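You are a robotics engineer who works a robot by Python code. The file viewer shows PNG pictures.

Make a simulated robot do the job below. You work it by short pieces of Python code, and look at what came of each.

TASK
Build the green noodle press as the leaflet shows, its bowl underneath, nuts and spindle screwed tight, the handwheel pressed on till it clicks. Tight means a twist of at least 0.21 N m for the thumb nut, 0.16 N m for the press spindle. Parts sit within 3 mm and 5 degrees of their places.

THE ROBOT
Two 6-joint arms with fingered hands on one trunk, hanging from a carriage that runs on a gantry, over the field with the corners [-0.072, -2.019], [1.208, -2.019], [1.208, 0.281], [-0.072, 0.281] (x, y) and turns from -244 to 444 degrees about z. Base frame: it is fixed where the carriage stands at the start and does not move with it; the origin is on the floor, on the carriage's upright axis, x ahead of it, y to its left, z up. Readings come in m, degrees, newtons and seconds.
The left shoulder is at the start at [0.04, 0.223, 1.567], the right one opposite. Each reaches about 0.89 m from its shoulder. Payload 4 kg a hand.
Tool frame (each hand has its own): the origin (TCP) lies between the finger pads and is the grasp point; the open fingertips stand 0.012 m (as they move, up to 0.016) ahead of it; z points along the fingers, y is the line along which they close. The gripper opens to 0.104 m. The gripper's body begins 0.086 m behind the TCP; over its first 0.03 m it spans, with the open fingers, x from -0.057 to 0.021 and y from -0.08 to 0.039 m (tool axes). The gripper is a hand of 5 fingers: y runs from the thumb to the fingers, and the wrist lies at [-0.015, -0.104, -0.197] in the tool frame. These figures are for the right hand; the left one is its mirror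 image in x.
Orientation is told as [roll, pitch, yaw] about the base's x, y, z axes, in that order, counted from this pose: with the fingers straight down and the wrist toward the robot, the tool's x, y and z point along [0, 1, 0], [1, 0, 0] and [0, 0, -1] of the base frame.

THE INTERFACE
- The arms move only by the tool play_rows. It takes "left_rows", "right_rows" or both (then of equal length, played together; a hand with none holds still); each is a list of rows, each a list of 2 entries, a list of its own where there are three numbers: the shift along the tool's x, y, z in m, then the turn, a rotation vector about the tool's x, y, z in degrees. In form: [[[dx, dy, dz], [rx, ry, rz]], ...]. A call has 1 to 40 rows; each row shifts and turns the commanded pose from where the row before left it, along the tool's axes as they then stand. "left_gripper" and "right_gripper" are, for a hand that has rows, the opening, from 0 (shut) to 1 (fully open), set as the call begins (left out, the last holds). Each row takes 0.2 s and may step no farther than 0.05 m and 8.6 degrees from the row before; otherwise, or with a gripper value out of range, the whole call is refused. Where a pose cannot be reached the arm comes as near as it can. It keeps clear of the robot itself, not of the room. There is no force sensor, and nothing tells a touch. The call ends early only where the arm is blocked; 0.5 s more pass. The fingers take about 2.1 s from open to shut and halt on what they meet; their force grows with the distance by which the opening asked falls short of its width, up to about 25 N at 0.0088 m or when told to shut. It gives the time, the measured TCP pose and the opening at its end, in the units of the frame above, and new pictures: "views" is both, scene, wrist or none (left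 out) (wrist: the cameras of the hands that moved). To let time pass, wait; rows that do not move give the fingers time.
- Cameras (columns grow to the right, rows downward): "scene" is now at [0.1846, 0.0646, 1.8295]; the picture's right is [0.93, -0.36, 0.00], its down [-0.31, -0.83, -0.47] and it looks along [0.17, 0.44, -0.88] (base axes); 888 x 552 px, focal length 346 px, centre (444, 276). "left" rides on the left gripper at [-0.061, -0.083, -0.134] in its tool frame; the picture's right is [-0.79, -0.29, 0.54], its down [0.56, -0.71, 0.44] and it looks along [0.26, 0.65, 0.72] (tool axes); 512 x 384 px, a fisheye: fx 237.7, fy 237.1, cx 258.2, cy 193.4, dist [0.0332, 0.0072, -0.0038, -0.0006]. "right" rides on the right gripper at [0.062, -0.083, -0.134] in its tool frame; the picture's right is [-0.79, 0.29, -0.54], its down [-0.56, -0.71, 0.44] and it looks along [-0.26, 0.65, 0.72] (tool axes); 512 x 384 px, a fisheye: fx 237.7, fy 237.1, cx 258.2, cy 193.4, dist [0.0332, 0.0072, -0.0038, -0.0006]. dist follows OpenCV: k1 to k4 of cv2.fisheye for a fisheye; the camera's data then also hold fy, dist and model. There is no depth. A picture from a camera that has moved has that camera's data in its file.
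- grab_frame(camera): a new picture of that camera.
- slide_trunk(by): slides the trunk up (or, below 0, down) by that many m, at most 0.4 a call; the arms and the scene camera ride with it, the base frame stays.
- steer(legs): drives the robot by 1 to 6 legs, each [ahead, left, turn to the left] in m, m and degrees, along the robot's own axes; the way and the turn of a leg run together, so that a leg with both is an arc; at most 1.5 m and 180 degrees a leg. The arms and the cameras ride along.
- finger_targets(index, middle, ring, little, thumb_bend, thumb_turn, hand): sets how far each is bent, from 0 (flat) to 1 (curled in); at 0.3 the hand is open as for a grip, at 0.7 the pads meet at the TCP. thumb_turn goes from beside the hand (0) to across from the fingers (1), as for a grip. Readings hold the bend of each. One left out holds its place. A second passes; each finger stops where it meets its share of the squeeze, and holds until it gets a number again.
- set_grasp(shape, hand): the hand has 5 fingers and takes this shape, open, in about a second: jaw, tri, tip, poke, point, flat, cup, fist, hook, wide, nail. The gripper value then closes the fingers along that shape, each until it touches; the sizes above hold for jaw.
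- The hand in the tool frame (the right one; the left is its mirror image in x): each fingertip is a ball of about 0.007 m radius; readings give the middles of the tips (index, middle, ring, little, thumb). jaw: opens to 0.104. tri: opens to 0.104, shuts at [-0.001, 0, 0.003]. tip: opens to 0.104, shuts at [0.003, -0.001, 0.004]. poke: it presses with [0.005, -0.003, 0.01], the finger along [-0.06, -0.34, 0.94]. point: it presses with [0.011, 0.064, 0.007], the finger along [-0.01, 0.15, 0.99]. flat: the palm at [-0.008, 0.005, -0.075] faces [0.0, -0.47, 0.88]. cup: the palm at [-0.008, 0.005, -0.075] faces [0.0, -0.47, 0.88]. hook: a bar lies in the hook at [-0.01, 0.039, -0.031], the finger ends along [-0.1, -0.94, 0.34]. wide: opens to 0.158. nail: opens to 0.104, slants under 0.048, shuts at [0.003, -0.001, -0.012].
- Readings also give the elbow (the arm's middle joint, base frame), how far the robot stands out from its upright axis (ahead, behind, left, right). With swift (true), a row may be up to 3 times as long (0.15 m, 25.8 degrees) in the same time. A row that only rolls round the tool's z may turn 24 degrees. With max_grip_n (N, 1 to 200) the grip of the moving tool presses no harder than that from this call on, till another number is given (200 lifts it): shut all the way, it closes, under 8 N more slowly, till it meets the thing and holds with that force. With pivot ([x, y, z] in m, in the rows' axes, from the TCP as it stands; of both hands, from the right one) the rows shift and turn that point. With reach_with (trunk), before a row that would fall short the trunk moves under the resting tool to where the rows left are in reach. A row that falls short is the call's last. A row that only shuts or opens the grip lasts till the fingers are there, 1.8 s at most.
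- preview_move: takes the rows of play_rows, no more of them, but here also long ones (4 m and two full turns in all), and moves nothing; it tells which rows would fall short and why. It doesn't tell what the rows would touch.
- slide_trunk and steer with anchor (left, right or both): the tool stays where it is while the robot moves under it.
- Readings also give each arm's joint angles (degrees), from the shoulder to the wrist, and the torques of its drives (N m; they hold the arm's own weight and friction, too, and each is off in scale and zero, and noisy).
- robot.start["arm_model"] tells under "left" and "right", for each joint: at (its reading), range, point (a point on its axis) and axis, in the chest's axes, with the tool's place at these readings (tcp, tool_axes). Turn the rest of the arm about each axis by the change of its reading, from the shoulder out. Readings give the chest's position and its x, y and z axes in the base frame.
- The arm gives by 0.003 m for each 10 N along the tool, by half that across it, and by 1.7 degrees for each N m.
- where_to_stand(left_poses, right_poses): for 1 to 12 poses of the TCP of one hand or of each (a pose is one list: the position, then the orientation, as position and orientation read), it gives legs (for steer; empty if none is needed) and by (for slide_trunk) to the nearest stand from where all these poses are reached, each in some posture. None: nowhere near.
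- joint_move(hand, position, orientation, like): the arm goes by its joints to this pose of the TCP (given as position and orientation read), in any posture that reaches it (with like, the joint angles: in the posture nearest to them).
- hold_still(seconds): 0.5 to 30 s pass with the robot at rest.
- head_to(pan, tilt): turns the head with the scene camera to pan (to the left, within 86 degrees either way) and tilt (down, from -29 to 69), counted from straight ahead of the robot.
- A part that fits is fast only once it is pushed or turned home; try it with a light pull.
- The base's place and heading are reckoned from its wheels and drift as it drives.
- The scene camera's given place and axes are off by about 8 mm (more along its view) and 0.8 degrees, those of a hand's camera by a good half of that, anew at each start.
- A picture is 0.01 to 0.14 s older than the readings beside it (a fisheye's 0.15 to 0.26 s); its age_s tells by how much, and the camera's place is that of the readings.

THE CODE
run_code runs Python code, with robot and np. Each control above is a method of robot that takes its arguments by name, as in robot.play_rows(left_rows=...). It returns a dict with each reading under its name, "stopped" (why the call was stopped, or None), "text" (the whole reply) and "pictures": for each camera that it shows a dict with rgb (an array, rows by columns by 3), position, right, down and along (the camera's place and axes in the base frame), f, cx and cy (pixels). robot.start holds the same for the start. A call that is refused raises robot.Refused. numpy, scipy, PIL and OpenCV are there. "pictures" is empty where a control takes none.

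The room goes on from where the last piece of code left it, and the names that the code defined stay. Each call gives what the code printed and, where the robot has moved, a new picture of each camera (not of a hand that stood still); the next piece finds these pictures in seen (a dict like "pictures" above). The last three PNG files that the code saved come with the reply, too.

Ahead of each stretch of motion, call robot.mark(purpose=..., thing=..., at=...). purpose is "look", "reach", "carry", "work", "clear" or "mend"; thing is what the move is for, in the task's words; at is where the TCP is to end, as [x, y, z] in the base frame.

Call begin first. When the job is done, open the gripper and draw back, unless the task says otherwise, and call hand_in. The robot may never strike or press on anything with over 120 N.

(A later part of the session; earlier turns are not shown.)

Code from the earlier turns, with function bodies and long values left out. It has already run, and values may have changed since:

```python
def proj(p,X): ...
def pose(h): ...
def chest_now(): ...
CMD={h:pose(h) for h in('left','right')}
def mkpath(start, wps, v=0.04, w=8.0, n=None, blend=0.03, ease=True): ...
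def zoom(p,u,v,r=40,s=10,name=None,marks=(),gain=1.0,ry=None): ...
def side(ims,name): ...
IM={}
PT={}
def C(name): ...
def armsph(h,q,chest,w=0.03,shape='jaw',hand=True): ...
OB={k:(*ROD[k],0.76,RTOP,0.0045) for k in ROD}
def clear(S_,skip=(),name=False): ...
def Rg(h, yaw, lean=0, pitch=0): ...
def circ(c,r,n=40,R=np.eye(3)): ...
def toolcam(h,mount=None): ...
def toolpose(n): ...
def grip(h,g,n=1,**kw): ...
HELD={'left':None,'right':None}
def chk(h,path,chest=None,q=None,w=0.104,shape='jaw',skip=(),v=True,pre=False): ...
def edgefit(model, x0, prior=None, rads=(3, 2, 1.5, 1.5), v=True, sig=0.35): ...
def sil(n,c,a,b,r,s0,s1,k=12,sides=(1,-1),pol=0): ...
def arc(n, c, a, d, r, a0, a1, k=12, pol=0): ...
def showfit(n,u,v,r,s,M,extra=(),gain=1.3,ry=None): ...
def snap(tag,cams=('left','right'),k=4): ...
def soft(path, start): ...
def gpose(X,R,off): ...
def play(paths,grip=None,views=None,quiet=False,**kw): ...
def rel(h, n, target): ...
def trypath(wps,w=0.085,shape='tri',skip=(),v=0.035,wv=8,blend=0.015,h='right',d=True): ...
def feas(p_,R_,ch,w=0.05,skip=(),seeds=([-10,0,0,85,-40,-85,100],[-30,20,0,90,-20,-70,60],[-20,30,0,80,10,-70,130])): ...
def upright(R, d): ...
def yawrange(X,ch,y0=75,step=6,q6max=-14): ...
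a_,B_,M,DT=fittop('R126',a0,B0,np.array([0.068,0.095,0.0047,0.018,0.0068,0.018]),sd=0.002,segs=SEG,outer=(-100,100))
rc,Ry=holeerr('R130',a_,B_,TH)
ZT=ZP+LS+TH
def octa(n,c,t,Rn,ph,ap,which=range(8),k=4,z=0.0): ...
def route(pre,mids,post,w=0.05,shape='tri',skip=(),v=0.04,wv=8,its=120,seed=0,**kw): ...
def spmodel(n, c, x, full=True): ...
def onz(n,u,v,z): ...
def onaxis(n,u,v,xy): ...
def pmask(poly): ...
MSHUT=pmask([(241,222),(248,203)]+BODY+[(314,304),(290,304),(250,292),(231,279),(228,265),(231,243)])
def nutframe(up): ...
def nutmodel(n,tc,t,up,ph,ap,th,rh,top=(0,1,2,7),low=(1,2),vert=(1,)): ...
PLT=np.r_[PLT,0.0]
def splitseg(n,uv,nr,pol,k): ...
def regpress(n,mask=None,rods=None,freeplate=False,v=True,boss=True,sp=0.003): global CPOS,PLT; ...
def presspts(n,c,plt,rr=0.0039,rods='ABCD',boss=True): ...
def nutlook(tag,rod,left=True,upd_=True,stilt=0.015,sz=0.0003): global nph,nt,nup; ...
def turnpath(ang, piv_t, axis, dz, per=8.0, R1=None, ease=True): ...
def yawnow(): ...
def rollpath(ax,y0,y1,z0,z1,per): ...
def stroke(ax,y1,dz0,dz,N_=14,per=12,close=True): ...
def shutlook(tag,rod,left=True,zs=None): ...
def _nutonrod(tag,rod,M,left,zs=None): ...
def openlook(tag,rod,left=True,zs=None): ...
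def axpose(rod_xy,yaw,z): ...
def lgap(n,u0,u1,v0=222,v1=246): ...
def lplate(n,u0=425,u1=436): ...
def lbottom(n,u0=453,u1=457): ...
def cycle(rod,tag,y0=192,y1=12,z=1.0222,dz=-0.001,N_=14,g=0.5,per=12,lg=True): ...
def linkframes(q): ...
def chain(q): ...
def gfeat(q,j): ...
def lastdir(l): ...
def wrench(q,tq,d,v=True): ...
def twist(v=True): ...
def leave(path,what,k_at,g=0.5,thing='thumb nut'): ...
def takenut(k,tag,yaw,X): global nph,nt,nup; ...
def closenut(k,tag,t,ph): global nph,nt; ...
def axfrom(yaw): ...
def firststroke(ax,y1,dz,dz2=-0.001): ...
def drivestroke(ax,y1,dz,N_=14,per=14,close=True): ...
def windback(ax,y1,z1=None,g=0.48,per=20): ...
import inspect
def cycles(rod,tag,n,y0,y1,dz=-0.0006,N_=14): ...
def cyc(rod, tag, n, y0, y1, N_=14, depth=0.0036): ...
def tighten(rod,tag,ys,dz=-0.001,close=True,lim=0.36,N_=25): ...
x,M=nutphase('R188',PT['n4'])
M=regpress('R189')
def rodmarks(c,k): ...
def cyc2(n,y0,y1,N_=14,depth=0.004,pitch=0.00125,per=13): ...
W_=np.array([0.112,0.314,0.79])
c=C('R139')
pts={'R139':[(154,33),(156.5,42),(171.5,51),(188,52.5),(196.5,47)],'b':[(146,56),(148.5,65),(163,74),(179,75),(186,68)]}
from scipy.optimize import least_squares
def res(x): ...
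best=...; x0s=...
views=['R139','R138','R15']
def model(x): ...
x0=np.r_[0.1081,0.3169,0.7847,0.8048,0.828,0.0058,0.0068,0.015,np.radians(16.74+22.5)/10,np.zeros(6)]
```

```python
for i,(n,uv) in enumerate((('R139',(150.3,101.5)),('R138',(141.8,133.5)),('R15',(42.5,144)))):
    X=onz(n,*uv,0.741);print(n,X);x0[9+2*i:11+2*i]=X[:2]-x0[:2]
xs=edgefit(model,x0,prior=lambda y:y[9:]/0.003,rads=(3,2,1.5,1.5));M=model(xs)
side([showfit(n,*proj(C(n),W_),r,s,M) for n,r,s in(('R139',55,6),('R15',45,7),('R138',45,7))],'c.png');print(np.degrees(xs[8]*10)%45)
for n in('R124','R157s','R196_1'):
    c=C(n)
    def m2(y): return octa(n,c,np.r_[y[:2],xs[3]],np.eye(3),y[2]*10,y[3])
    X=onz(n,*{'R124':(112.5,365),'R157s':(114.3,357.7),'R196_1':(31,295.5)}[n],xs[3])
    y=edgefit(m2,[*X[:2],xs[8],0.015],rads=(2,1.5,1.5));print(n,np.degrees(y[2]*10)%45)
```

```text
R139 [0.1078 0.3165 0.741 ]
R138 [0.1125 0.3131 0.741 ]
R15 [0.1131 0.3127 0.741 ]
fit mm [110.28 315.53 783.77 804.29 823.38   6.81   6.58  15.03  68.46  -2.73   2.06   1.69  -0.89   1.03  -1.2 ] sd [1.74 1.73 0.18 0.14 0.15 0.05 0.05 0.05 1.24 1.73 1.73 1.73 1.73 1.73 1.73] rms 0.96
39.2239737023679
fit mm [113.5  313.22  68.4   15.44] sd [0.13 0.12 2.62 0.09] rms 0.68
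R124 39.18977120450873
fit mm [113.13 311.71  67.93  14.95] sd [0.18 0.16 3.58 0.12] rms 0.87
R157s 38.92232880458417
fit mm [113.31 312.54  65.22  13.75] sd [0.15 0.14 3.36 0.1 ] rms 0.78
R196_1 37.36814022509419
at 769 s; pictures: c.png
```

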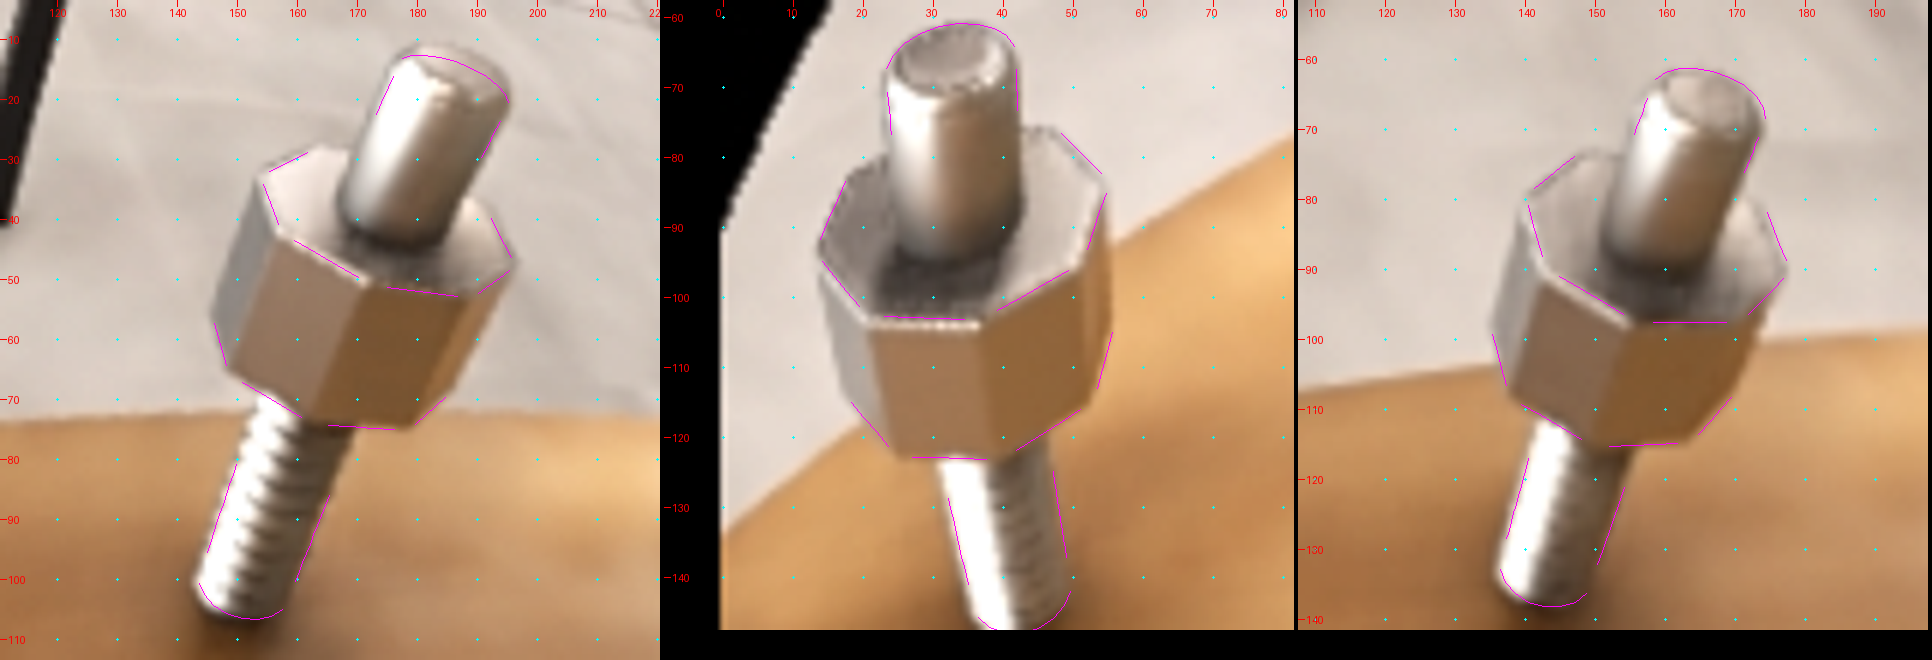

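```python
SP=dict(L=0.0428,H=0.0205,pin=0.0200,rt=0.0068,rp=0.0066,ap=0.0150)
SPX=np.array([0.1130,0.3128,0.8043]);OB['spindle']=(0.113,0.313,0.741,0.805,0.0165);OB['sppin']=(0.113,0.313,0.80,0.825,0.007)
SOFF=np.array([-0.0015,0,-0.0045])
p,R=CMD['right']
for yw in(129,174):
    R_=Rg('right',yw);tg=gpose(SPX+[0,0,0.05],R_,SOFF)
    wps=route([(p+[0,0,0.04],R)],[[0.22,0.36,1.05,70],[0.14,0.31,0.95,yw-15]],[(tg[0]+[0,0,0.015],tg[1]),tg],w=0.055,clmin=0.028,ign=2,its=140,v=0.038)
    path=trypath(wps,w=0.055,v=0.038,blend=0.02)
    q=feas(SPX,R_,chest_now(),skip=('spindle','sppin'));print(q, clear(armsph('right',q,np.array(chest_now()),0.055,'tri'),('spindle','sppin'),name=True))
    if yw==129: path129=path
```

```text
route [[0.259, 0.351, 1.041, 45.218], [0.121, 0.309, 0.899, 110.903]] cost 5.27 pen 0.0
chk right n 17 err 0.0000 margin 10 step 10 clear 0.011 nB row 0 end [-23.   8.   0. 110.  24. -52. -28.]  | every row is in reach
10:nB 21:nB 15:nB 31:nB 33:tp10 33:tp5 28:tp5 31:tp0 32:tp0 40:tp0 51:tp0 50:tp0 56:tp0 48:sppin 37:sppin 29:sppin 28:sppin
[0.269 0.443 1.031] [ 0.  0. 26.] [   4.   16.  107.  -21. -102.   72.]
[0.268 0.43  1.053] [ 0.  0. 29.] [   2.   17.  114.  -19. -105.   69.]
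[0.263 0.394 1.048] [ 0.  0. 36.] [  -7.   19.  122.  -17. -102.   67.]
[0.259 0.359 1.041] [ 0.  0. 44.] [-16.  20. 129. -15. -97.  65.]
[0.245 0.347 1.027] [ 0.  0. 52.] [-20.  18. 130. -15. -90.  59.]
[0.229 0.342 1.01 ] [ 0.  0. 59.] [-22.  15. 130. -15. -83.  52.]
[0.212 0.337 0.994] [ 0.  0. 67.] [-24.  12. 129. -14. -77.  45.]
[0.196 0.332 0.977] [ 0.  0. 75.] [-26.  10. 127. -12. -71.  37.]
[0.18  0.327 0.96 ] [ 0.  0. 83.] [-27.   8. 126. -10. -66.  29.]
[0.164 0.322 0.943] [ 0.  0. 90.] [-28.   7. 124.  -6. -61.  20.]
[0.147 0.317 0.926] [ 0.  0. 98.] [-28.   5. 122.  -1. -58.  10.]
[0.131 0.313 0.91 ] [  0.   0. 106.] [-27.   4. 120.   4. -56.   0.]
[0.12  0.31  0.894] [  0.   0. 114.] [-27.   5. 118.  10. -55.  -9.]
[0.116 0.311 0.879] [  0.   0. 122.] [-26.   7. 116.  17. -54. -18.]
[0.112 0.312 0.864] [  0.   0. 128.] [-24.   8. 113.  23. -54. -26.]
[0.112 0.312 0.853] [  0.   0. 129.] [-24.   8. 110.  24. -53. -28.]
[0.112 0.312 0.85 ] [  0.   0. 129.] [-23.   8. 110.  24. -52. -28.]
[-20.9894   7.3912   0.     100.0971  26.5128 -46.07   -32.9604] (np.float64(0.051326335537922325), 'table')
route [[0.255, 0.35, 1.038, 41.985], [0.131, 0.31, 0.895, 147.305]] cost 5.8 pen 0.0
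chk right n 23 err 0.0000 margin 9 step 10 clear 0.011 nB row 0 end [-13.  18.   0. 103.  52. -75. -71.]  | every row is in reach
11:nB 20:nB 14:nB 33:nB 34:tp10 32:tp10 31:tp5 28:tp5 29:tp5 29:tp5 33:tp0 34:tp0 36:tp5 35:tp0 32:tp0 36:tp0 46:tp0 54:tp0 49:sppin 43:sppin 36:sppin 29:sppin 28:sppin
[0.269 0.443 1.031] [ 0.  0. 26.] [   4.   16.  107.  -21. -102.   72.]
[0.267 0.43  1.053] [ 0.  0. 28.] [   2.   17.  113.  -20. -106.   70.]
[0.262 0.394 1.046] [ 0.  0. 34.] [  -6.   17.  121.  -18. -103.   67.]
[0.256 0.358 1.039] [ 0.  0. 41.] [-14.  17. 128. -18. -98.  65.]
[0.247 0.347 1.029] [ 0.  0. 49.] [-19.  17. 130. -16. -92.  60.]
[0.238 0.344 1.018] [ 0.  0. 57.] [-22.  17. 130. -14. -86.  55.]
[0.228 0.341 1.007] [ 0.  0. 65.] [-24.  18. 130. -12. -80.  50.]
[0.219 0.338 0.997] [ 0.  0. 72.] [-26.  18. 130.  -9. -75.  44.]
[0.21  0.335 0.986] [ 0.  0. 80.] [-28.  19. 129.  -5. -69.  38.]
[0.201 0.332 0.975] [ 0.  0. 88.] [-29.  20. 128.  -1. -65.  31.]
[0.191 0.329 0.965] [ 0.  0. 96.] [-30.  21. 128.   4. -61.  24.]
[0.182 0.326 0.954] [  0.   0. 104.] [-30.  21. 127.   9. -58.  15.]
[0.173 0.324 0.944] [  0.   0. 112.] [-30.  22. 125.  15. -56.   6.]
[0.164 0.321 0.933] [  0.   0. 119.] [-30.  22. 124.  21. -56.  -4.]
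[0.154 0.318 0.922] [  0.   0. 127.] [-28.  23. 122.  28. -56. -14.]
[0.145 0.315 0.912] [  0.   0. 135.] [-27.  22. 121.  34. -57. -24.]
[0.136 0.312 0.901] [  0.   0. 143.] [-25.  22. 119.  39. -60. -33.]
[0.128 0.31  0.891] [  0.   0. 151.] [-23.  22. 116.  44. -63. -43.]
[0.123 0.311 0.882] [  0.   0. 159.] [-20.  21. 113.  48. -67. -52.]
[0.118 0.311 0.873] [  0.   0. 166.] [-17.  20. 110.  51. -72. -60.]
[0.114 0.311 0.863] [  0.   0. 173.] [-14.  19. 106.  52. -75. -67.]
[0.113 0.311 0.853] [  0.   0. 174.] [-14.  18. 104.  52. -75. -70.]
[0.113 0.311 0.85 ] [  0.   0. 174.] [-13.  18. 103.  52. -75. -71.]
[-10.4975  15.4605   0.      92.9961  51.704  -71.3887 -77.5959] (np.float64(0.051280530881324456), 'table')
at 769 s; pictures: scene
```

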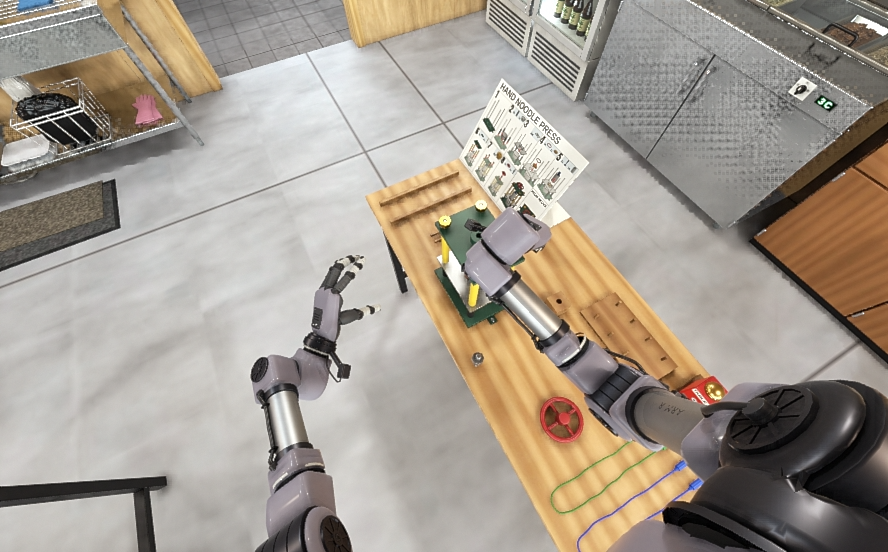

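```python
R_=Rg('right',129);tg=gpose(SPX+[0,0,0.048],R_,SOFF)
wps=[(p+[0,0,0.045],R),(np.array([0.255,0.345,1.045]),Rg('right',47)),(np.array([0.125,0.305,0.905]),Rg('right',112)),(tg[0]+[0,0,0.015],tg[1]),tg]
path=trypath(wps,w=0.055,v=0.038,blend=0.02,d=False)
leave(path,'press spindle',[0.113,0.313,0.80],g=0.54)
snap('198');print(toolpose('R198')[0],pose('right')[0])
zoom(IM['R198'],235,250,50,9,'a.png',marks=[proj(C('R198'),SPX),proj(C('R198'),SPX+[0,0,0.02]),proj(C('R198'),[*SPX[:2],0.741])])
zoom(IM['L198'],410,232,70,7,'b.png',gain=1.5,ry=30)
```

```text
chk right n 17 err 0.0000 margin 9 step 10 clear 0.011 nB row 0 end [-23.   8.   0. 109.  24. -52. -28.]  | every row is in reach
11:nB 26:nB 19:nB 32:nB 42:tp10 40:tp10 35:tp5 36:tp5 36:tp0 43:tp0 52:tp0 53:tp0 56:tp0 49:sppin 36:sppin 28:sppin 27:sppin
w 0.0557 tips [[0.0089, 0.0348, 0.0037], [-0.0102, 0.0351, 0.003], [-0.0263, -0.0069, -0.0564], [-0.0411, -0.0105, -0.0621], [-0.0003, -0.0358, 0.0033]] bend [0.49, 0.49, 0.95, 0.96, 0.5, 1.0] t 770.3
right [0.1112 0.3139 0.8516] [0.0, 0.4, 128.9] err mm [-0.6  2.   3.8] deg 0.41 w 0.0559 q [-22.9, 8.0, 0.0, 109.7, 23.6, -53.2, -27.9]
[0.1111 0.3142 0.8516] [0.1112 0.3139 0.8516]
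at 774 s; pictures: scene, right, a.png, b.png
```

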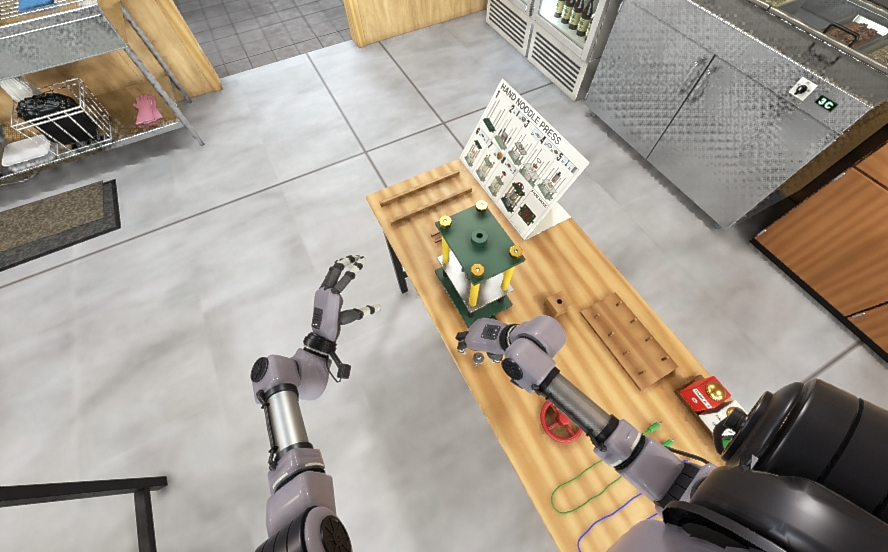

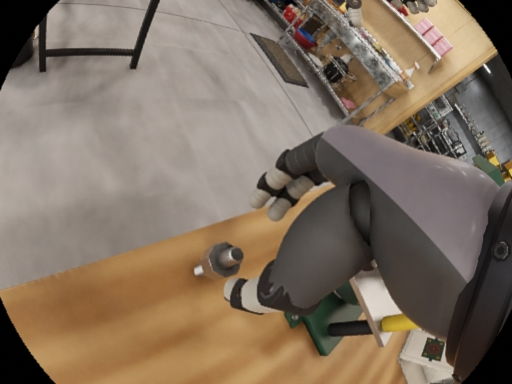

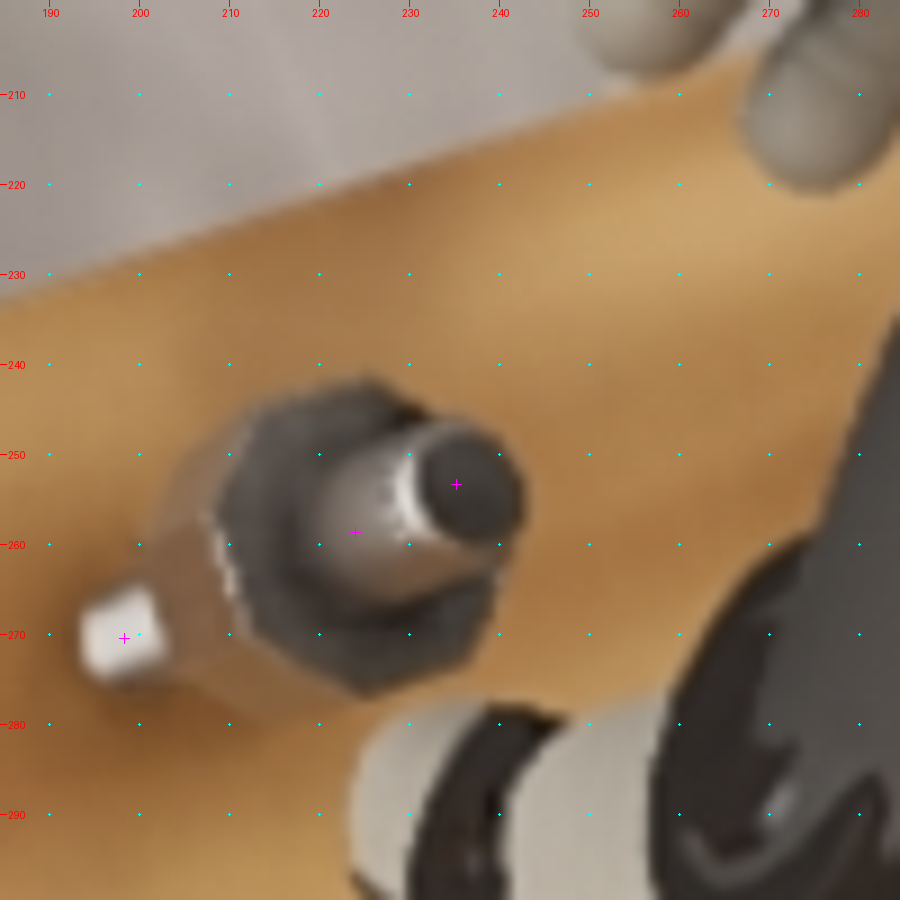

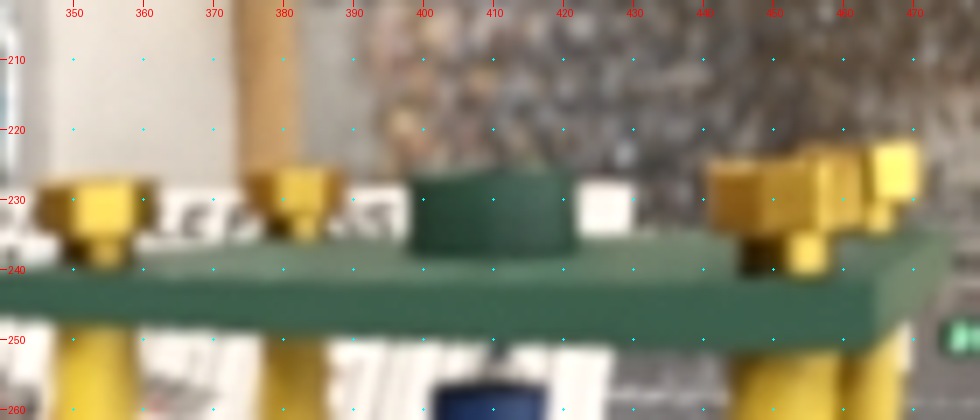

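```python
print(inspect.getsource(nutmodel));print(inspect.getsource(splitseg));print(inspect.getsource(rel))
def spm(n,c,t,up,ph,ex_=np.array([1.,0,0]),thread=True,tz=(0.030,0.041)):
    # t: centre of the collar's top, up: axis; ph: direction of a flat's normal
    up=up/np.linalg.norm(up);e1=ex_-up*(ex_@up);e1/=np.linalg.norm(e1);Rn=np.c_[e1,np.cross(up,e1),up]
    d=Rn.T@(c['position']-t);an=np.arctan2(d[1],d[0]);f=[np.cos(ph+i*np.pi/4-an) for i in range(8)]
    M=octa(n,c,t,Rn,ph,SP['ap'],[i for i in range(8) if f[i]>-0.75])+octa(n,c,t-up*SP['H'],Rn,ph,SP['ap'],[i for i in range(8) if f[i]>0.3])
    M+=arc(n,c,t+up*(SP['pin']-0.0008),up,SP['rp']-0.0003,95,265,10)+sil(n,c,t+up*0.006,t+up*0.017,SP['rp'],0,1,5)
    if thread:
        b=t-up*(SP['H']+SP['L']);M+=sil(n,c,t-up*(SP['H']+tz[0]),t-up*(SP['H']+tz[1]),SP['rt'],0,1,5)+arc(n,c,b+up*0.0005,up,SP['rt']-0.0003,-70,70,8)
    return M
n='R198';c=C(n)
x=edgefit(lambda y:spm(n,c,y[:3],np.array([0,0,1.]),y[3]*10),[*SPX,np.radians(39)/10],prior=lambda y:[(y[2]-SPX[2])/0.001],rads=(2,1.5,1.5))
showfit(n,222,258,34,12,spm(n,c,x[:3],np.array([0,0,1.]),x[3]*10)).save('a.png');print(np.degrees(x[3]*10))
```

```text
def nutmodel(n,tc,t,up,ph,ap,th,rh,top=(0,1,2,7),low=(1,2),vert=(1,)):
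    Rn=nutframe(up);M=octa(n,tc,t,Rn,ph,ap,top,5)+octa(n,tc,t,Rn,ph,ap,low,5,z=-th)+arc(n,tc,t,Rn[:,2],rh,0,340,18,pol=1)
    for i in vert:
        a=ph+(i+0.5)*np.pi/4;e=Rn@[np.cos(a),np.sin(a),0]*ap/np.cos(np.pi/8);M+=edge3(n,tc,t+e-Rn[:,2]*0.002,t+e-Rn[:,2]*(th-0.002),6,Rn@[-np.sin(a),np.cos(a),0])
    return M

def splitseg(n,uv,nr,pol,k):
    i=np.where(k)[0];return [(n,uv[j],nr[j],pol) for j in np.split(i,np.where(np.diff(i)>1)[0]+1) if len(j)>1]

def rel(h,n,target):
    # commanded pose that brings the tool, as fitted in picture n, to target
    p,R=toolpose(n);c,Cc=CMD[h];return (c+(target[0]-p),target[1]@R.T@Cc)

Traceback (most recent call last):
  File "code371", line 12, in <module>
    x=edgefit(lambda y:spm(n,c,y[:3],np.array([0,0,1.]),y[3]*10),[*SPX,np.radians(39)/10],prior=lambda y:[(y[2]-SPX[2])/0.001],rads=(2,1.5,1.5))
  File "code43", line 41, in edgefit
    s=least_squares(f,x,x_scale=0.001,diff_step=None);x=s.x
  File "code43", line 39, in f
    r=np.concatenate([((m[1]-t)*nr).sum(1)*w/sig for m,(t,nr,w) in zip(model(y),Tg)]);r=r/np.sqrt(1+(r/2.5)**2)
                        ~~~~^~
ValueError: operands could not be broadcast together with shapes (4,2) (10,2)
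at 774 s; pictures: none, as the robot has not moved
```

```python
def spframe(up,ex_=np.array([1.,0,0])):
    up=up/np.linalg.norm(up);e1=ex_-up*(ex_@up);e1/=np.linalg.norm(e1);return np.c_[e1,np.cross(up,e1),up]
def spsets(c,t,up,ph,lo=-0.6):
    Rn=spframe(up);d=Rn.T@(c['position']-t);an=np.arctan2(d[1],d[0]);f=[np.cos(ph+i*np.pi/4-an) for i in range(8)]
    return [i for i in range(8) if f[i]>lo],[i for i in range(8) if f[i]>0.3]
def spm(n,c,t,up,ph,sets,thread=True,tz=(0.032,0.041),pin=True):
    Rn=spframe(up);up=Rn[:,2]
    M=octa(n,c,t,Rn,ph,SP['ap'],sets[0])+octa(n,c,t-up*SP['H'],Rn,ph,SP['ap'],sets[1])
    if pin: M+=arc(n,c,t+up*(SP['pin']-0.0008),up,SP['rp']-0.0003,95,265,10)+sil(n,c,t+up*0.006,t+up*0.017,SP['rp'],0,1,5)
    if thread:
        b=t-up*(SP['H']+SP['L']);M+=sil(n,c,t-up*(SP['H']+tz[0]),t-up*(SP['H']+tz[1]),SP['rt'],0,1,5)+arc(n,c,b+up*0.0005,up,SP['rt']-0.0003,-70,70,8)
    return M
Z_=np.array([0,0,1.]);sets=spsets(c,SPX,Z_,np.radians(39))
x=edgefit(lambda y:spm(n,c,y[:3],Z_,y[3]*10,sets),[*SPX,np.radians(39)/10],prior=lambda y:[(y[2]-SPX[2])/0.001],rads=(2,1.5,1.5))
showfit(n,222,258,34,12,spm(n,c,x[:3],Z_,x[3]*10,sets)).save('a.png');print(np.degrees(x[3]*10))
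```

```text
fit mm [113.87 315.31 801.95  67.46] sd [0.07 0.32 0.59 2.4 ] rms 1.22
38.65093806595123
at 774 s; pictures: a.png
```

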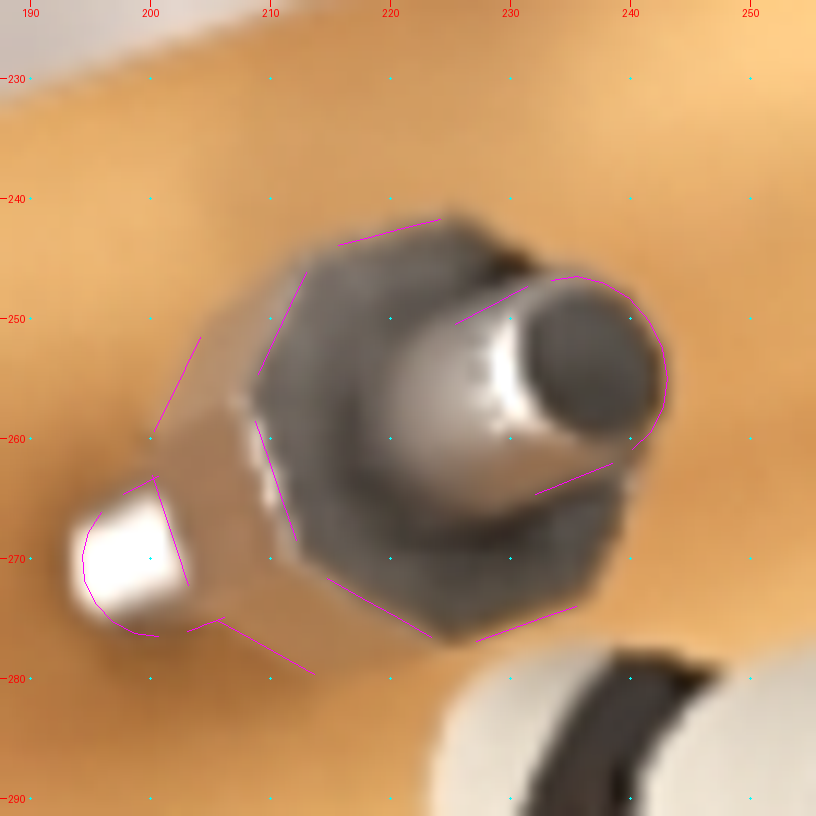

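```python
X=np.array([0.1137,0.3140,0.8040])
tg=rel('right','R198',gpose(X,Rg('right',129),SOFF))
path=soft(mkpath(CMD['right'],[(tg[0]+[0,0,0.03],tg[1]),tg],0.014,8,blend=0.006),CMD['right']);c_=chk('right',path,w=0.056,shape='tri',pre=True);assert c_['ok'] and c_['cl']>0.006
play({'right':path})
snap('199',cams=('right',));n='R199';pm,Rm=toolpose(n);sup=Rm[2].copy();t0=Rm.T@(X-pm);tc=toolcam('right')
ph0=0.0;sets=spsets(tc,t0,sup,ph0)
def maskM(M,mask): return sum([splitseg(*m,mask[np.clip(m[1][:,1],0,383).astype(int),np.clip(m[1][:,0],0,511).astype(int)]>1.5) for m in M],[])
x=edgefit(lambda y:spm(n,tc,y[:3],sup,y[3]*10,sets),[*t0,0],prior=lambda y:[(y[2]-t0[2])/0.0007],rads=(3,2,1.5,1.5))
print('collar top in tool',(x[:3]*1e3).round(1),'predicted',(t0*1e3).round(1),'ph',np.degrees(x[3]*10))
showfit(n,252,245,42,10,spm(n,tc,x[:3],sup,x[3]*10,sets)).save('a.png')
```

```text
chk right n 7 err 0.0000 margin 30 step 3 clear 0.011 spindle row 5 end [-21.   7.   0.  98.  28. -44. -34.]  | every row is in reach
right [0.1089 0.3114 0.7995] [0.3, 0.0, 128.8] err mm [-4.3  0.7  3.8] deg 0.55 w 0.0559 q [-20.6, 6.9, 0.0, 98.8, 26.7, -45.4, -33.5]
fit mm [-3.67  0.66 -4.31 -3.76] sd [0.17 0.24 0.39 1.89] rms 1.06
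collar top in tool [-3.7  0.7 -4.3] predicted [-3.6 -0.5 -4.5] ph -2.155742629921345
at 776 s; pictures: scene, right, a.png
```

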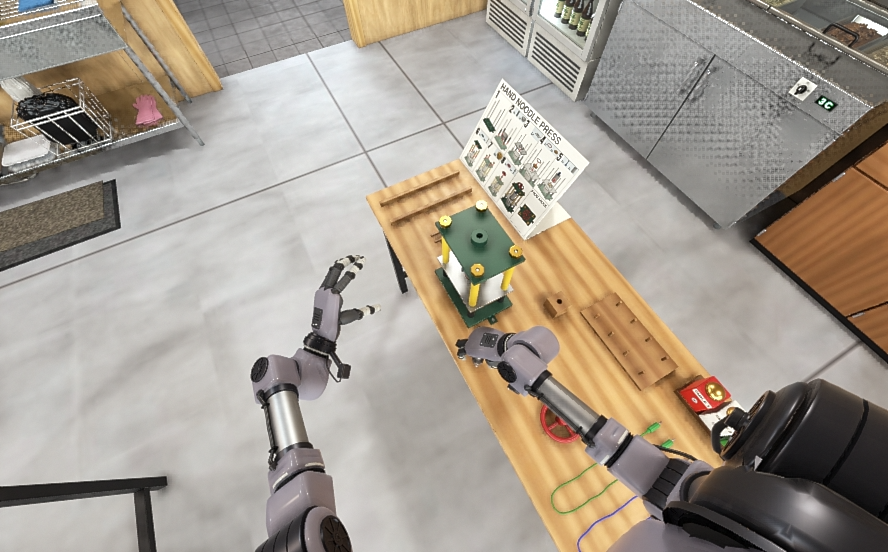

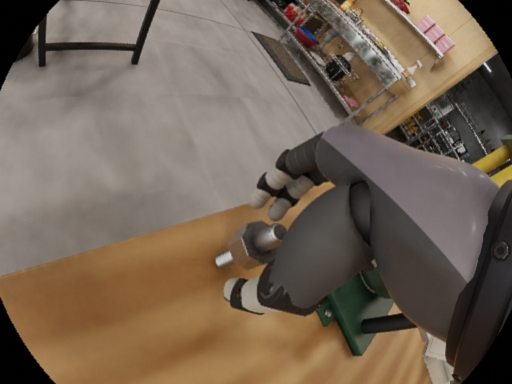

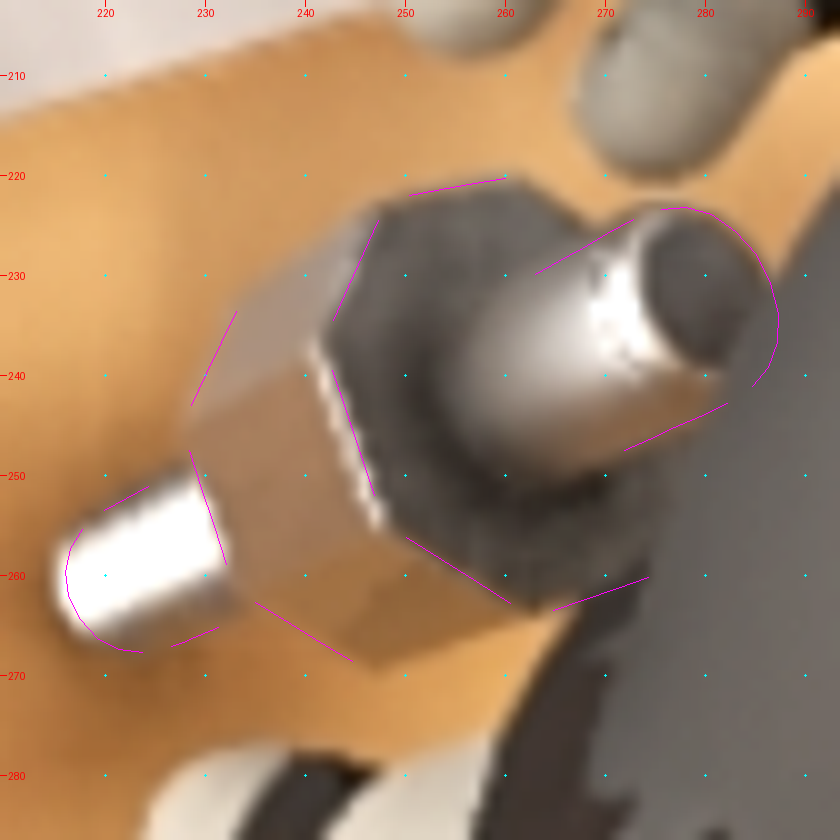

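```python
p,R=CMD['right'];p1=p+R@np.array([-0.0014,0.0011,0])
play({'right':[(p1,R),(p1,R)]},{'right':0.42},quiet=True,max_grip_n=200)
grip('right',0.0,n=1,max_grip_n=14)
OB.pop('spindle');OB.pop('sppin')
def fitsp(n,t,up,ph,sz=0.0005,stilt=0.03,rads=(3,2,1.5,1.5),thread=True,v=True,mask=None):
    tc=toolcam('right');sets=spsets(tc,t,up,ph);mask=MSHUT if mask is None else mask
    U=lambda y:up+np.r_[y[4:6]*10,0]
    M0=spm(n,tc,t,up,ph,sets,thread);keep_=[mask[np.clip(m[1][:,1],0,383).astype(int),np.clip(m[1][:,0],0,511).astype(int)]>1.0 for m in M0]
    def model(y): return sum([splitseg(*m,k) for m,k in zip(spm(n,tc,y[:3],U(y),y[3]*10,sets,thread),keep_)],[])
    x=edgefit(model,[*t,ph/10,0,0],prior=lambda y:np.r_[(y[2]-t[2])/sz,y[4:6]*10/stilt],rads=rads,v=v)
    u=U(x);return x[:3],u/np.linalg.norm(u),x[3]*10,model(x)
snap('200',cams=('right',));st,sup,sph,M=fitsp('R200',np.array([-0.0025,-0.0005,x[2]]),sup,x[3]*10)
print(st,sup,np.degrees(sph),'tilt in world',np.degrees(toolpose('R200')[1]@sup)[:2]);showfit('R200',252,245,42,10,M).save('a.png')
```

```text
w 0.0251 tips [[0.0067, 0.0167, 0.0032], [-0.0098, 0.0179, 0.0039], [-0.0256, -0.007, -0.0556], [-0.0411, -0.0105, -0.0621], [-0.0004, -0.0249, 0.0028]] bend [0.62, 0.63, 0.95, 0.96, 0.58, 1.0] t 778.0
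fit mm [-1.74 -2.04 -4.25 -3.51  1.25  0.35] sd [ 0.53  0.78  0.5  12.02  0.94  1.34] rms 0.91
[-0.0017 -0.002  -0.0042] [ 0.0169  0.0042 -0.9998] -2.010603976589055 tilt in world [-0.6666 -0.349 ]
at 778 s; pictures: scene, right, a.png
```

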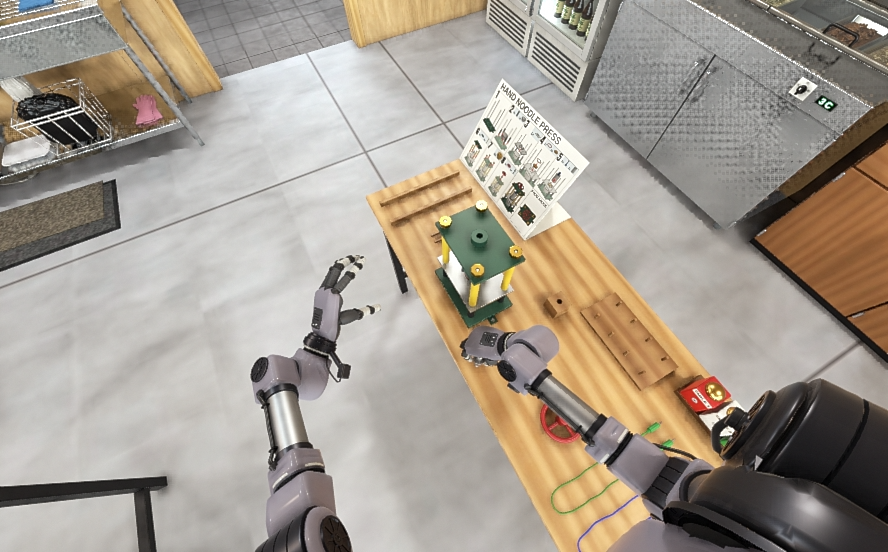

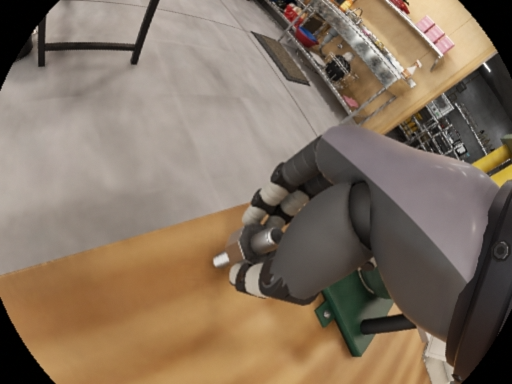

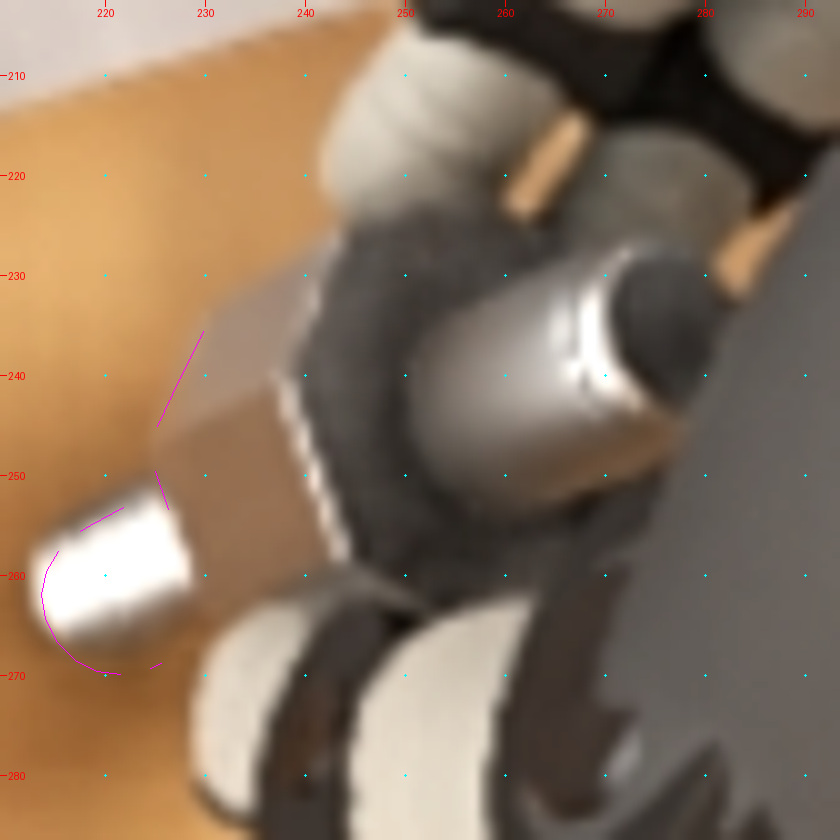

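```python
BX=np.r_[rc[:2]+PLT[:2],ZT+PLT[3]+DT[3]];print(BX,DT)
ch=chest_now()
for z in(1.095,1.07,1.05,1.038): print(z,yawrange(np.r_[BX[:2],z],ch))
HELD['right']=np.array([[*(st+[0,0,z]),r] for z,r in((0.010,0.016),(0.03,0.007),(0.043,0.007),(0.057,0.007))])
def sppose(X,yaw,t=None,up=None):
    # tool pose that puts the spindle's tip at X, upright
    t=st if t is None else t;up=sup if up is None else up;R_=upright(Rg('right',yaw),-up);return gpose(X,R_,t-up*(SP['H']+SP['L']))
p,R=CMD['right'];tg=sppose(BX+[0,0,0.013],188,up=np.array([0,0,-1.]))
wps=route([(p+[0,0,0.05],R)],[[0.14,0.325,1.02,160],[0.175,0.40,1.125,180]],[(tg[0]+[0,0,0.010],tg[1]),tg],w=0.027,clmin=0.027,ign=2,ignend=3,its=200,v=0.035)
path=trypath(wps,w=0.027,v=0.035,blend=0.02)
```

```text
[0.2185 0.5155 1.0227] [0.068  0.0953 0.0047 0.0182 0.0077 0.0195]
1.095 [15, 189]
1.07 [9, 189]
1.05 [3, 195]
1.038 [3, 195]
route [[0.157, 0.337, 1.0, 174.839], [0.197, 0.4, 1.1, 178.628]] cost 6.17 pen 0.14
chk right n 17 err 0.0001 margin 7 step 12 clear 0.028 tp0 row 6 end [  30.   38.    0.   85.   76. -108.  -72.] held 0.012 boss row 16 | every row is in reach
55:pl0 60:yA 55:yA 44:tp0 35:tp0 31:tp0 27:tp0 30:nA 31:nA 44:nA 52:nA 65:nA 67:nA 71:nA 69:boss 62:boss 61:boss
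[0.114 0.312 0.809] [ -0.  -0. 129.] [-22.   8. 101.  27. -46. -33.]
[0.114 0.313 0.836] [ -0.  -0. 129.] [-23.   9. 107.  26. -50. -30.]
[0.12  0.316 0.867] [ -0.  -0. 135.] [-23.  13. 113.  31. -56. -32.]
[0.127 0.32  0.893] [ -0.  -0. 143.] [-23.  20. 116.  39. -61. -36.]
[0.134 0.324 0.919] [ -0.  -0. 151.] [-22.  26. 119.  46. -64. -38.]
[0.142 0.328 0.945] [ -0.  -0. 159.] [-21.  33. 121.  55. -67. -41.]
[0.149 0.332 0.972] [ -0.  -0. 166.] [-19.  40. 123.  63. -69. -45.]
[0.157 0.338 0.999] [ -0.  -0. 174.] [-16.  47. 124.  72. -71. -48.]
[0.168 0.354 1.027] [  0.   0. 176.] [-14.  54. 123.  79. -71. -48.]
[0.179 0.371 1.054] [  0.   0. 177.] [-10.  59. 122.  85. -71. -49.]
[0.189 0.388 1.082] [  0.   0. 178.] [ -6.  63. 120.  91. -72. -50.]
[0.199 0.413 1.1  ] [  0.   0. 180.] [  2.  60. 115.  92. -81. -52.]
[0.205 0.446 1.102] [   0.    0. -178.] [ 12.  51. 106.  88. -93. -57.]
[0.211 0.48  1.103] [   0.    0. -175.] [  21.   44.   97.   83. -102.  -64.]
[0.215 0.506 1.103] [   0.    0. -173.] [  28.   40.   88.   78. -108.  -70.]
[0.216 0.512 1.096] [   0.    0. -172.] [  29.   38.   85.   76. -108.  -72.]
[0.217 0.514 1.095] [   0.    0. -172.] [  30.   38.   85.   76. -108.  -72.]
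at 778 s; pictures: scene
```

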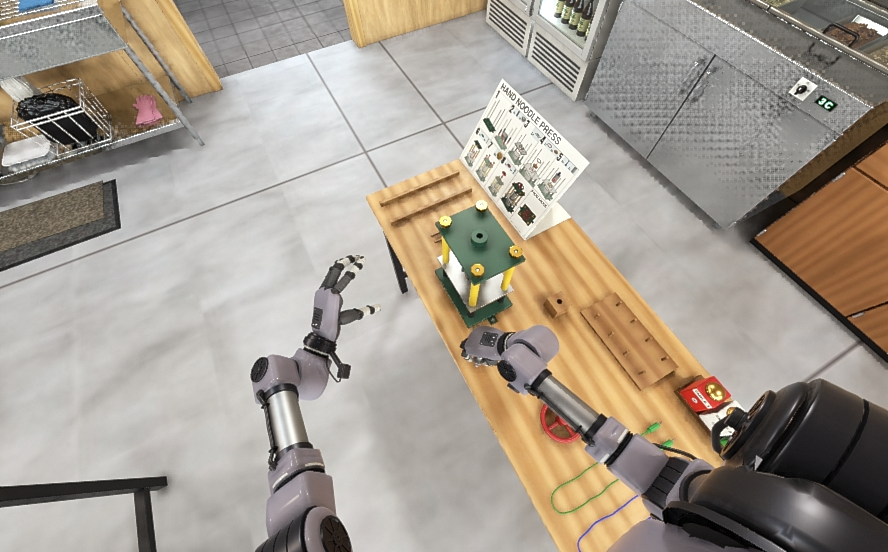

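```python
c_=chk('right',path,w=0.027,shape='tri',v=False,pre=True,skip=('table',));assert c_['ok'] and c_['step']<20
robot.mark(purpose='carry',thing='press spindle',at=[0.218,0.5155,1.06])
play({'right':path});snap('201');twist()
zoom(IM['R201'],240,250,50,9,'a.png');zoom(IM['L201'],410,205,42,11,'b.png',gain=1.5)
```

```text
right [0.2167 0.5154 1.0983] [0.1, 0.0, -172.2] err mm [-0.   1.9  3.6] deg 0.22 w 0.0217 q [30.3, 37.7, 0.0, 83.8, 75.2, -108.7, -72.3]
hand exerts F [-0.4  0.7 -0.5] M [ 0.05 -0.03  0.04] sd Mz 0.09
at 782 s; pictures: scene, right, a.png, b.png
```

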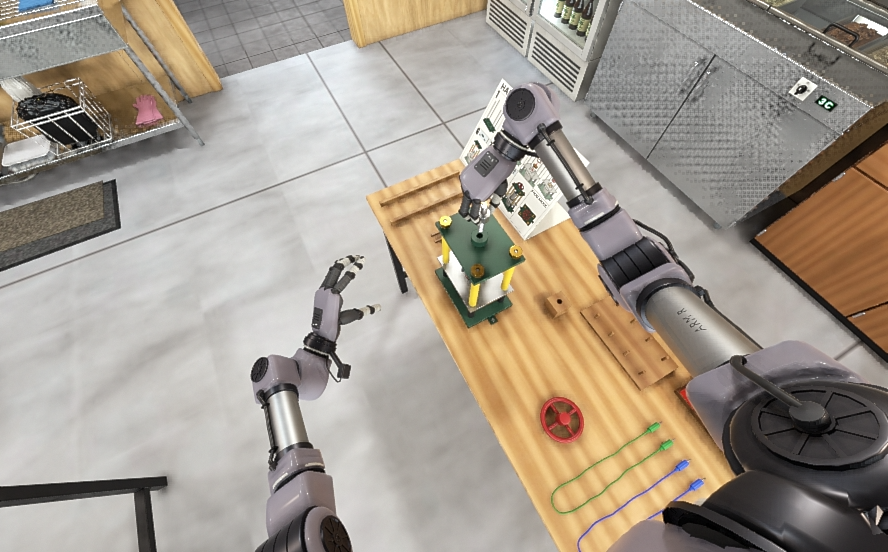

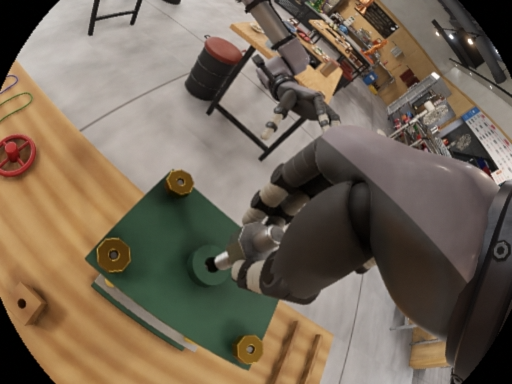

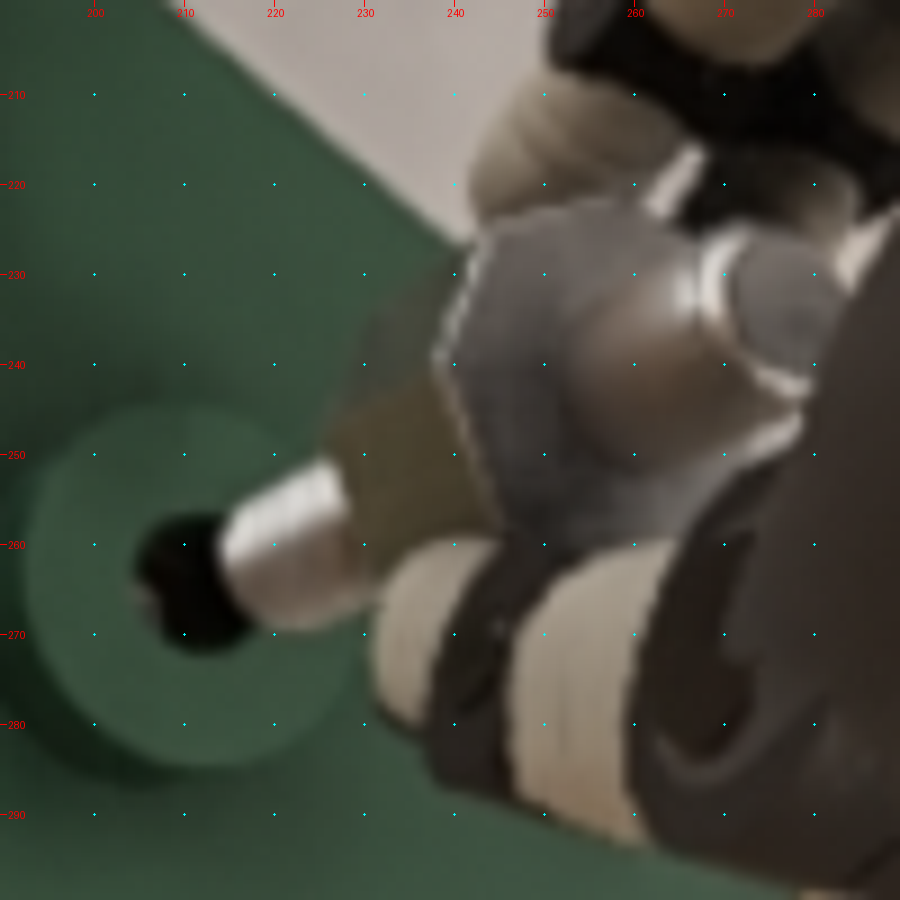

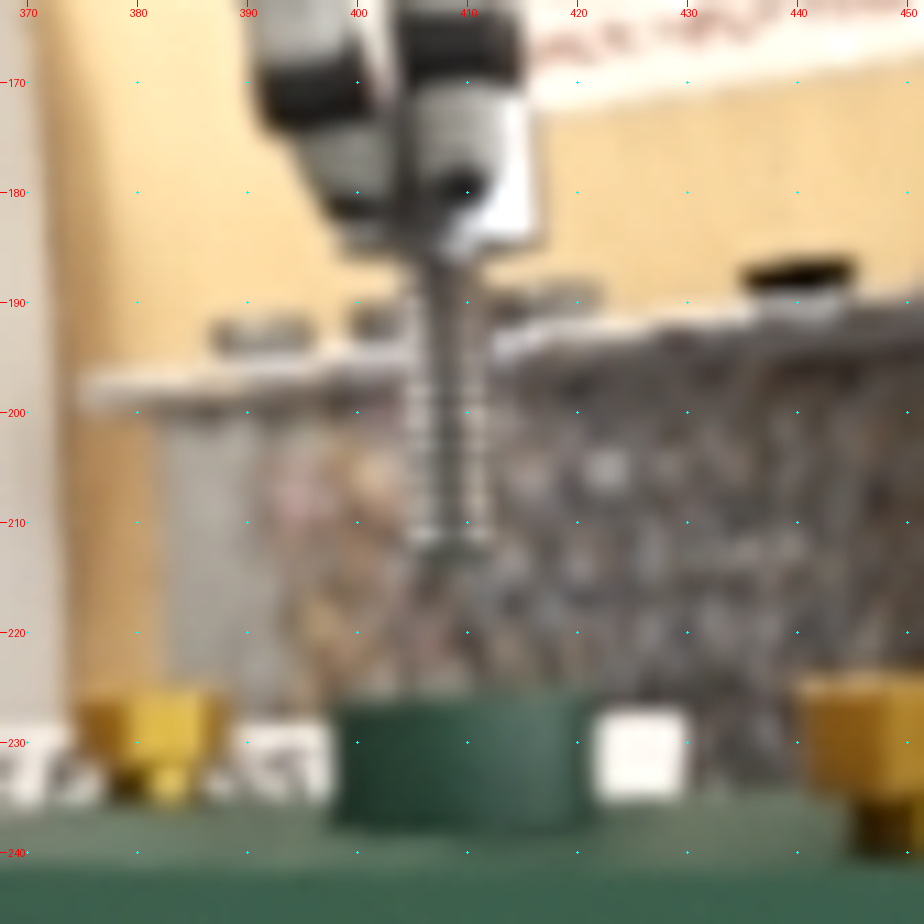

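```python
from scipy.ndimage import distance_transform_edt
import cv2
def spmask(t,up):
    tc=toolcam('right');m=(MSHUT>0.5).astype(np.uint8)
    P_=np.vstack([proj(tc,circ(t-up*z,r)) for z,r in((0.03,0.0085),(SP['H']+SP['L'],0.0085))]);cv2.fillConvexPoly(m,cv2.convexHull(P_.round().astype(np.int32)),0)
    P_=np.vstack([proj(tc,circ(t-up*z,0.018)) for z in(0,SP['H'])]);cv2.fillConvexPoly(m,cv2.convexHull(P_.round().astype(np.int32)),0)
    return distance_transform_edt(m)+2.0*m
def fitsp(n,t,up,ph,sz=0.0005,stilt=0.04,rads=(3,2,1.5,1.5),thread=True,v=True,tz=(0.029,0.040),pin=True):
    tc=toolcam('right');top,low=spsets(tc,t,up,ph,lo=-0.3);U=lambda y:up+np.r_[y[4:6]*10,0]
    M0=spm(n,tc,t,up,ph,(top,low),thread,tz,pin)
    def ok(uv): # not behind the thumb
        u,v_=uv[:,0],uv[:,1];return ~(((u>229)&(v_>257))|(u+0.55*(v_-230)>281))
    keep_=[ok(m[1]) for m in M0]
    def model(y): return sum([splitseg(*m,k) for m,k in zip(spm(n,tc,y[:3],U(y),y[3]*10,(top,low),thread,tz,pin),keep_)],[])
    x=edgefit(model,[*t,ph/10,0,0],prior=lambda y:np.r_[(y[2]-t[2])/sz,y[4:6]*10/stilt],rads=rads,v=v)
    u=U(x);return x[:3],u/np.linalg.norm(u),x[3]*10,model(x)
def splook(tag,new=True,upd_=True,**kw):
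    global st,sup,sph
    if new: snap(tag)
    n='R'+tag;M=regpress(n,mask=spmask(st,sup),v=False);t,up,ph,M2=fitsp(n,st,sup,sph,**kw)
    pm,Rm=toolpose(n);tip=pm+Rm@(t-up*(SP['H']+SP['L']));top=pm+Rm@t
    print('collar in tool',(t*1e3).round(1),'ph %.1f'%np.degrees(ph),'tip-boss',((tip-BX)*1e3).round(1),'collar-boss',((top-BX)*1e3).round(1),'tilt',np.degrees(Rm@up)[:2].round(1),'tool',pm.round(4),pose('right')[0])
    if upd_: st,sup,sph=t,up,ph
    cl=C('L138');side([showfit(n,238,252,50,8,M+M2),zoom(IM['L'+tag],410,208,30,13,gain=1.5,marks=[proj(cl,tip),proj(cl,top-Rm@up*SP['H']),proj(cl,BX)])],'a.png');return tip-BX,Rm@up
st=np.array([-0.002,-0.001,-0.0043]);sup=np.array([0,0,-1.]);sph=0.0
e,u=splook('201',new=False);showfit('R201',190,265,115,4,regpress('R201',mask=spmask(st,sup))).save('b.png')
```

```text
fit mm [-2.22 -1.37 -4.57 -0.99  0.95  0.75] sd [0.19 0.3  0.48 2.97 0.25 0.33] rms 0.83
collar in tool [-2.2 -1.4 -4.6] ph -0.6 tip-boss [ 1.2  1.2 18.3] collar-boss [ 0.9  0.7 81.6] tilt [-0.3 -0.5] tool [0.2183 0.5138 1.0997] [0.2167 0.5154 1.0983]
fit mm [-1.45 -1.05 -1.99  0.11  0.12  0.18 -0.   -0.09 -0.51 -0.3   4.  ] sd [0.48 0.37 0.22 0.14 0.17 0.12 0.1  0.1  0.09 0.1  0.1 ] rms 0.65
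at 782 s; pictures: a.png, b.png
```

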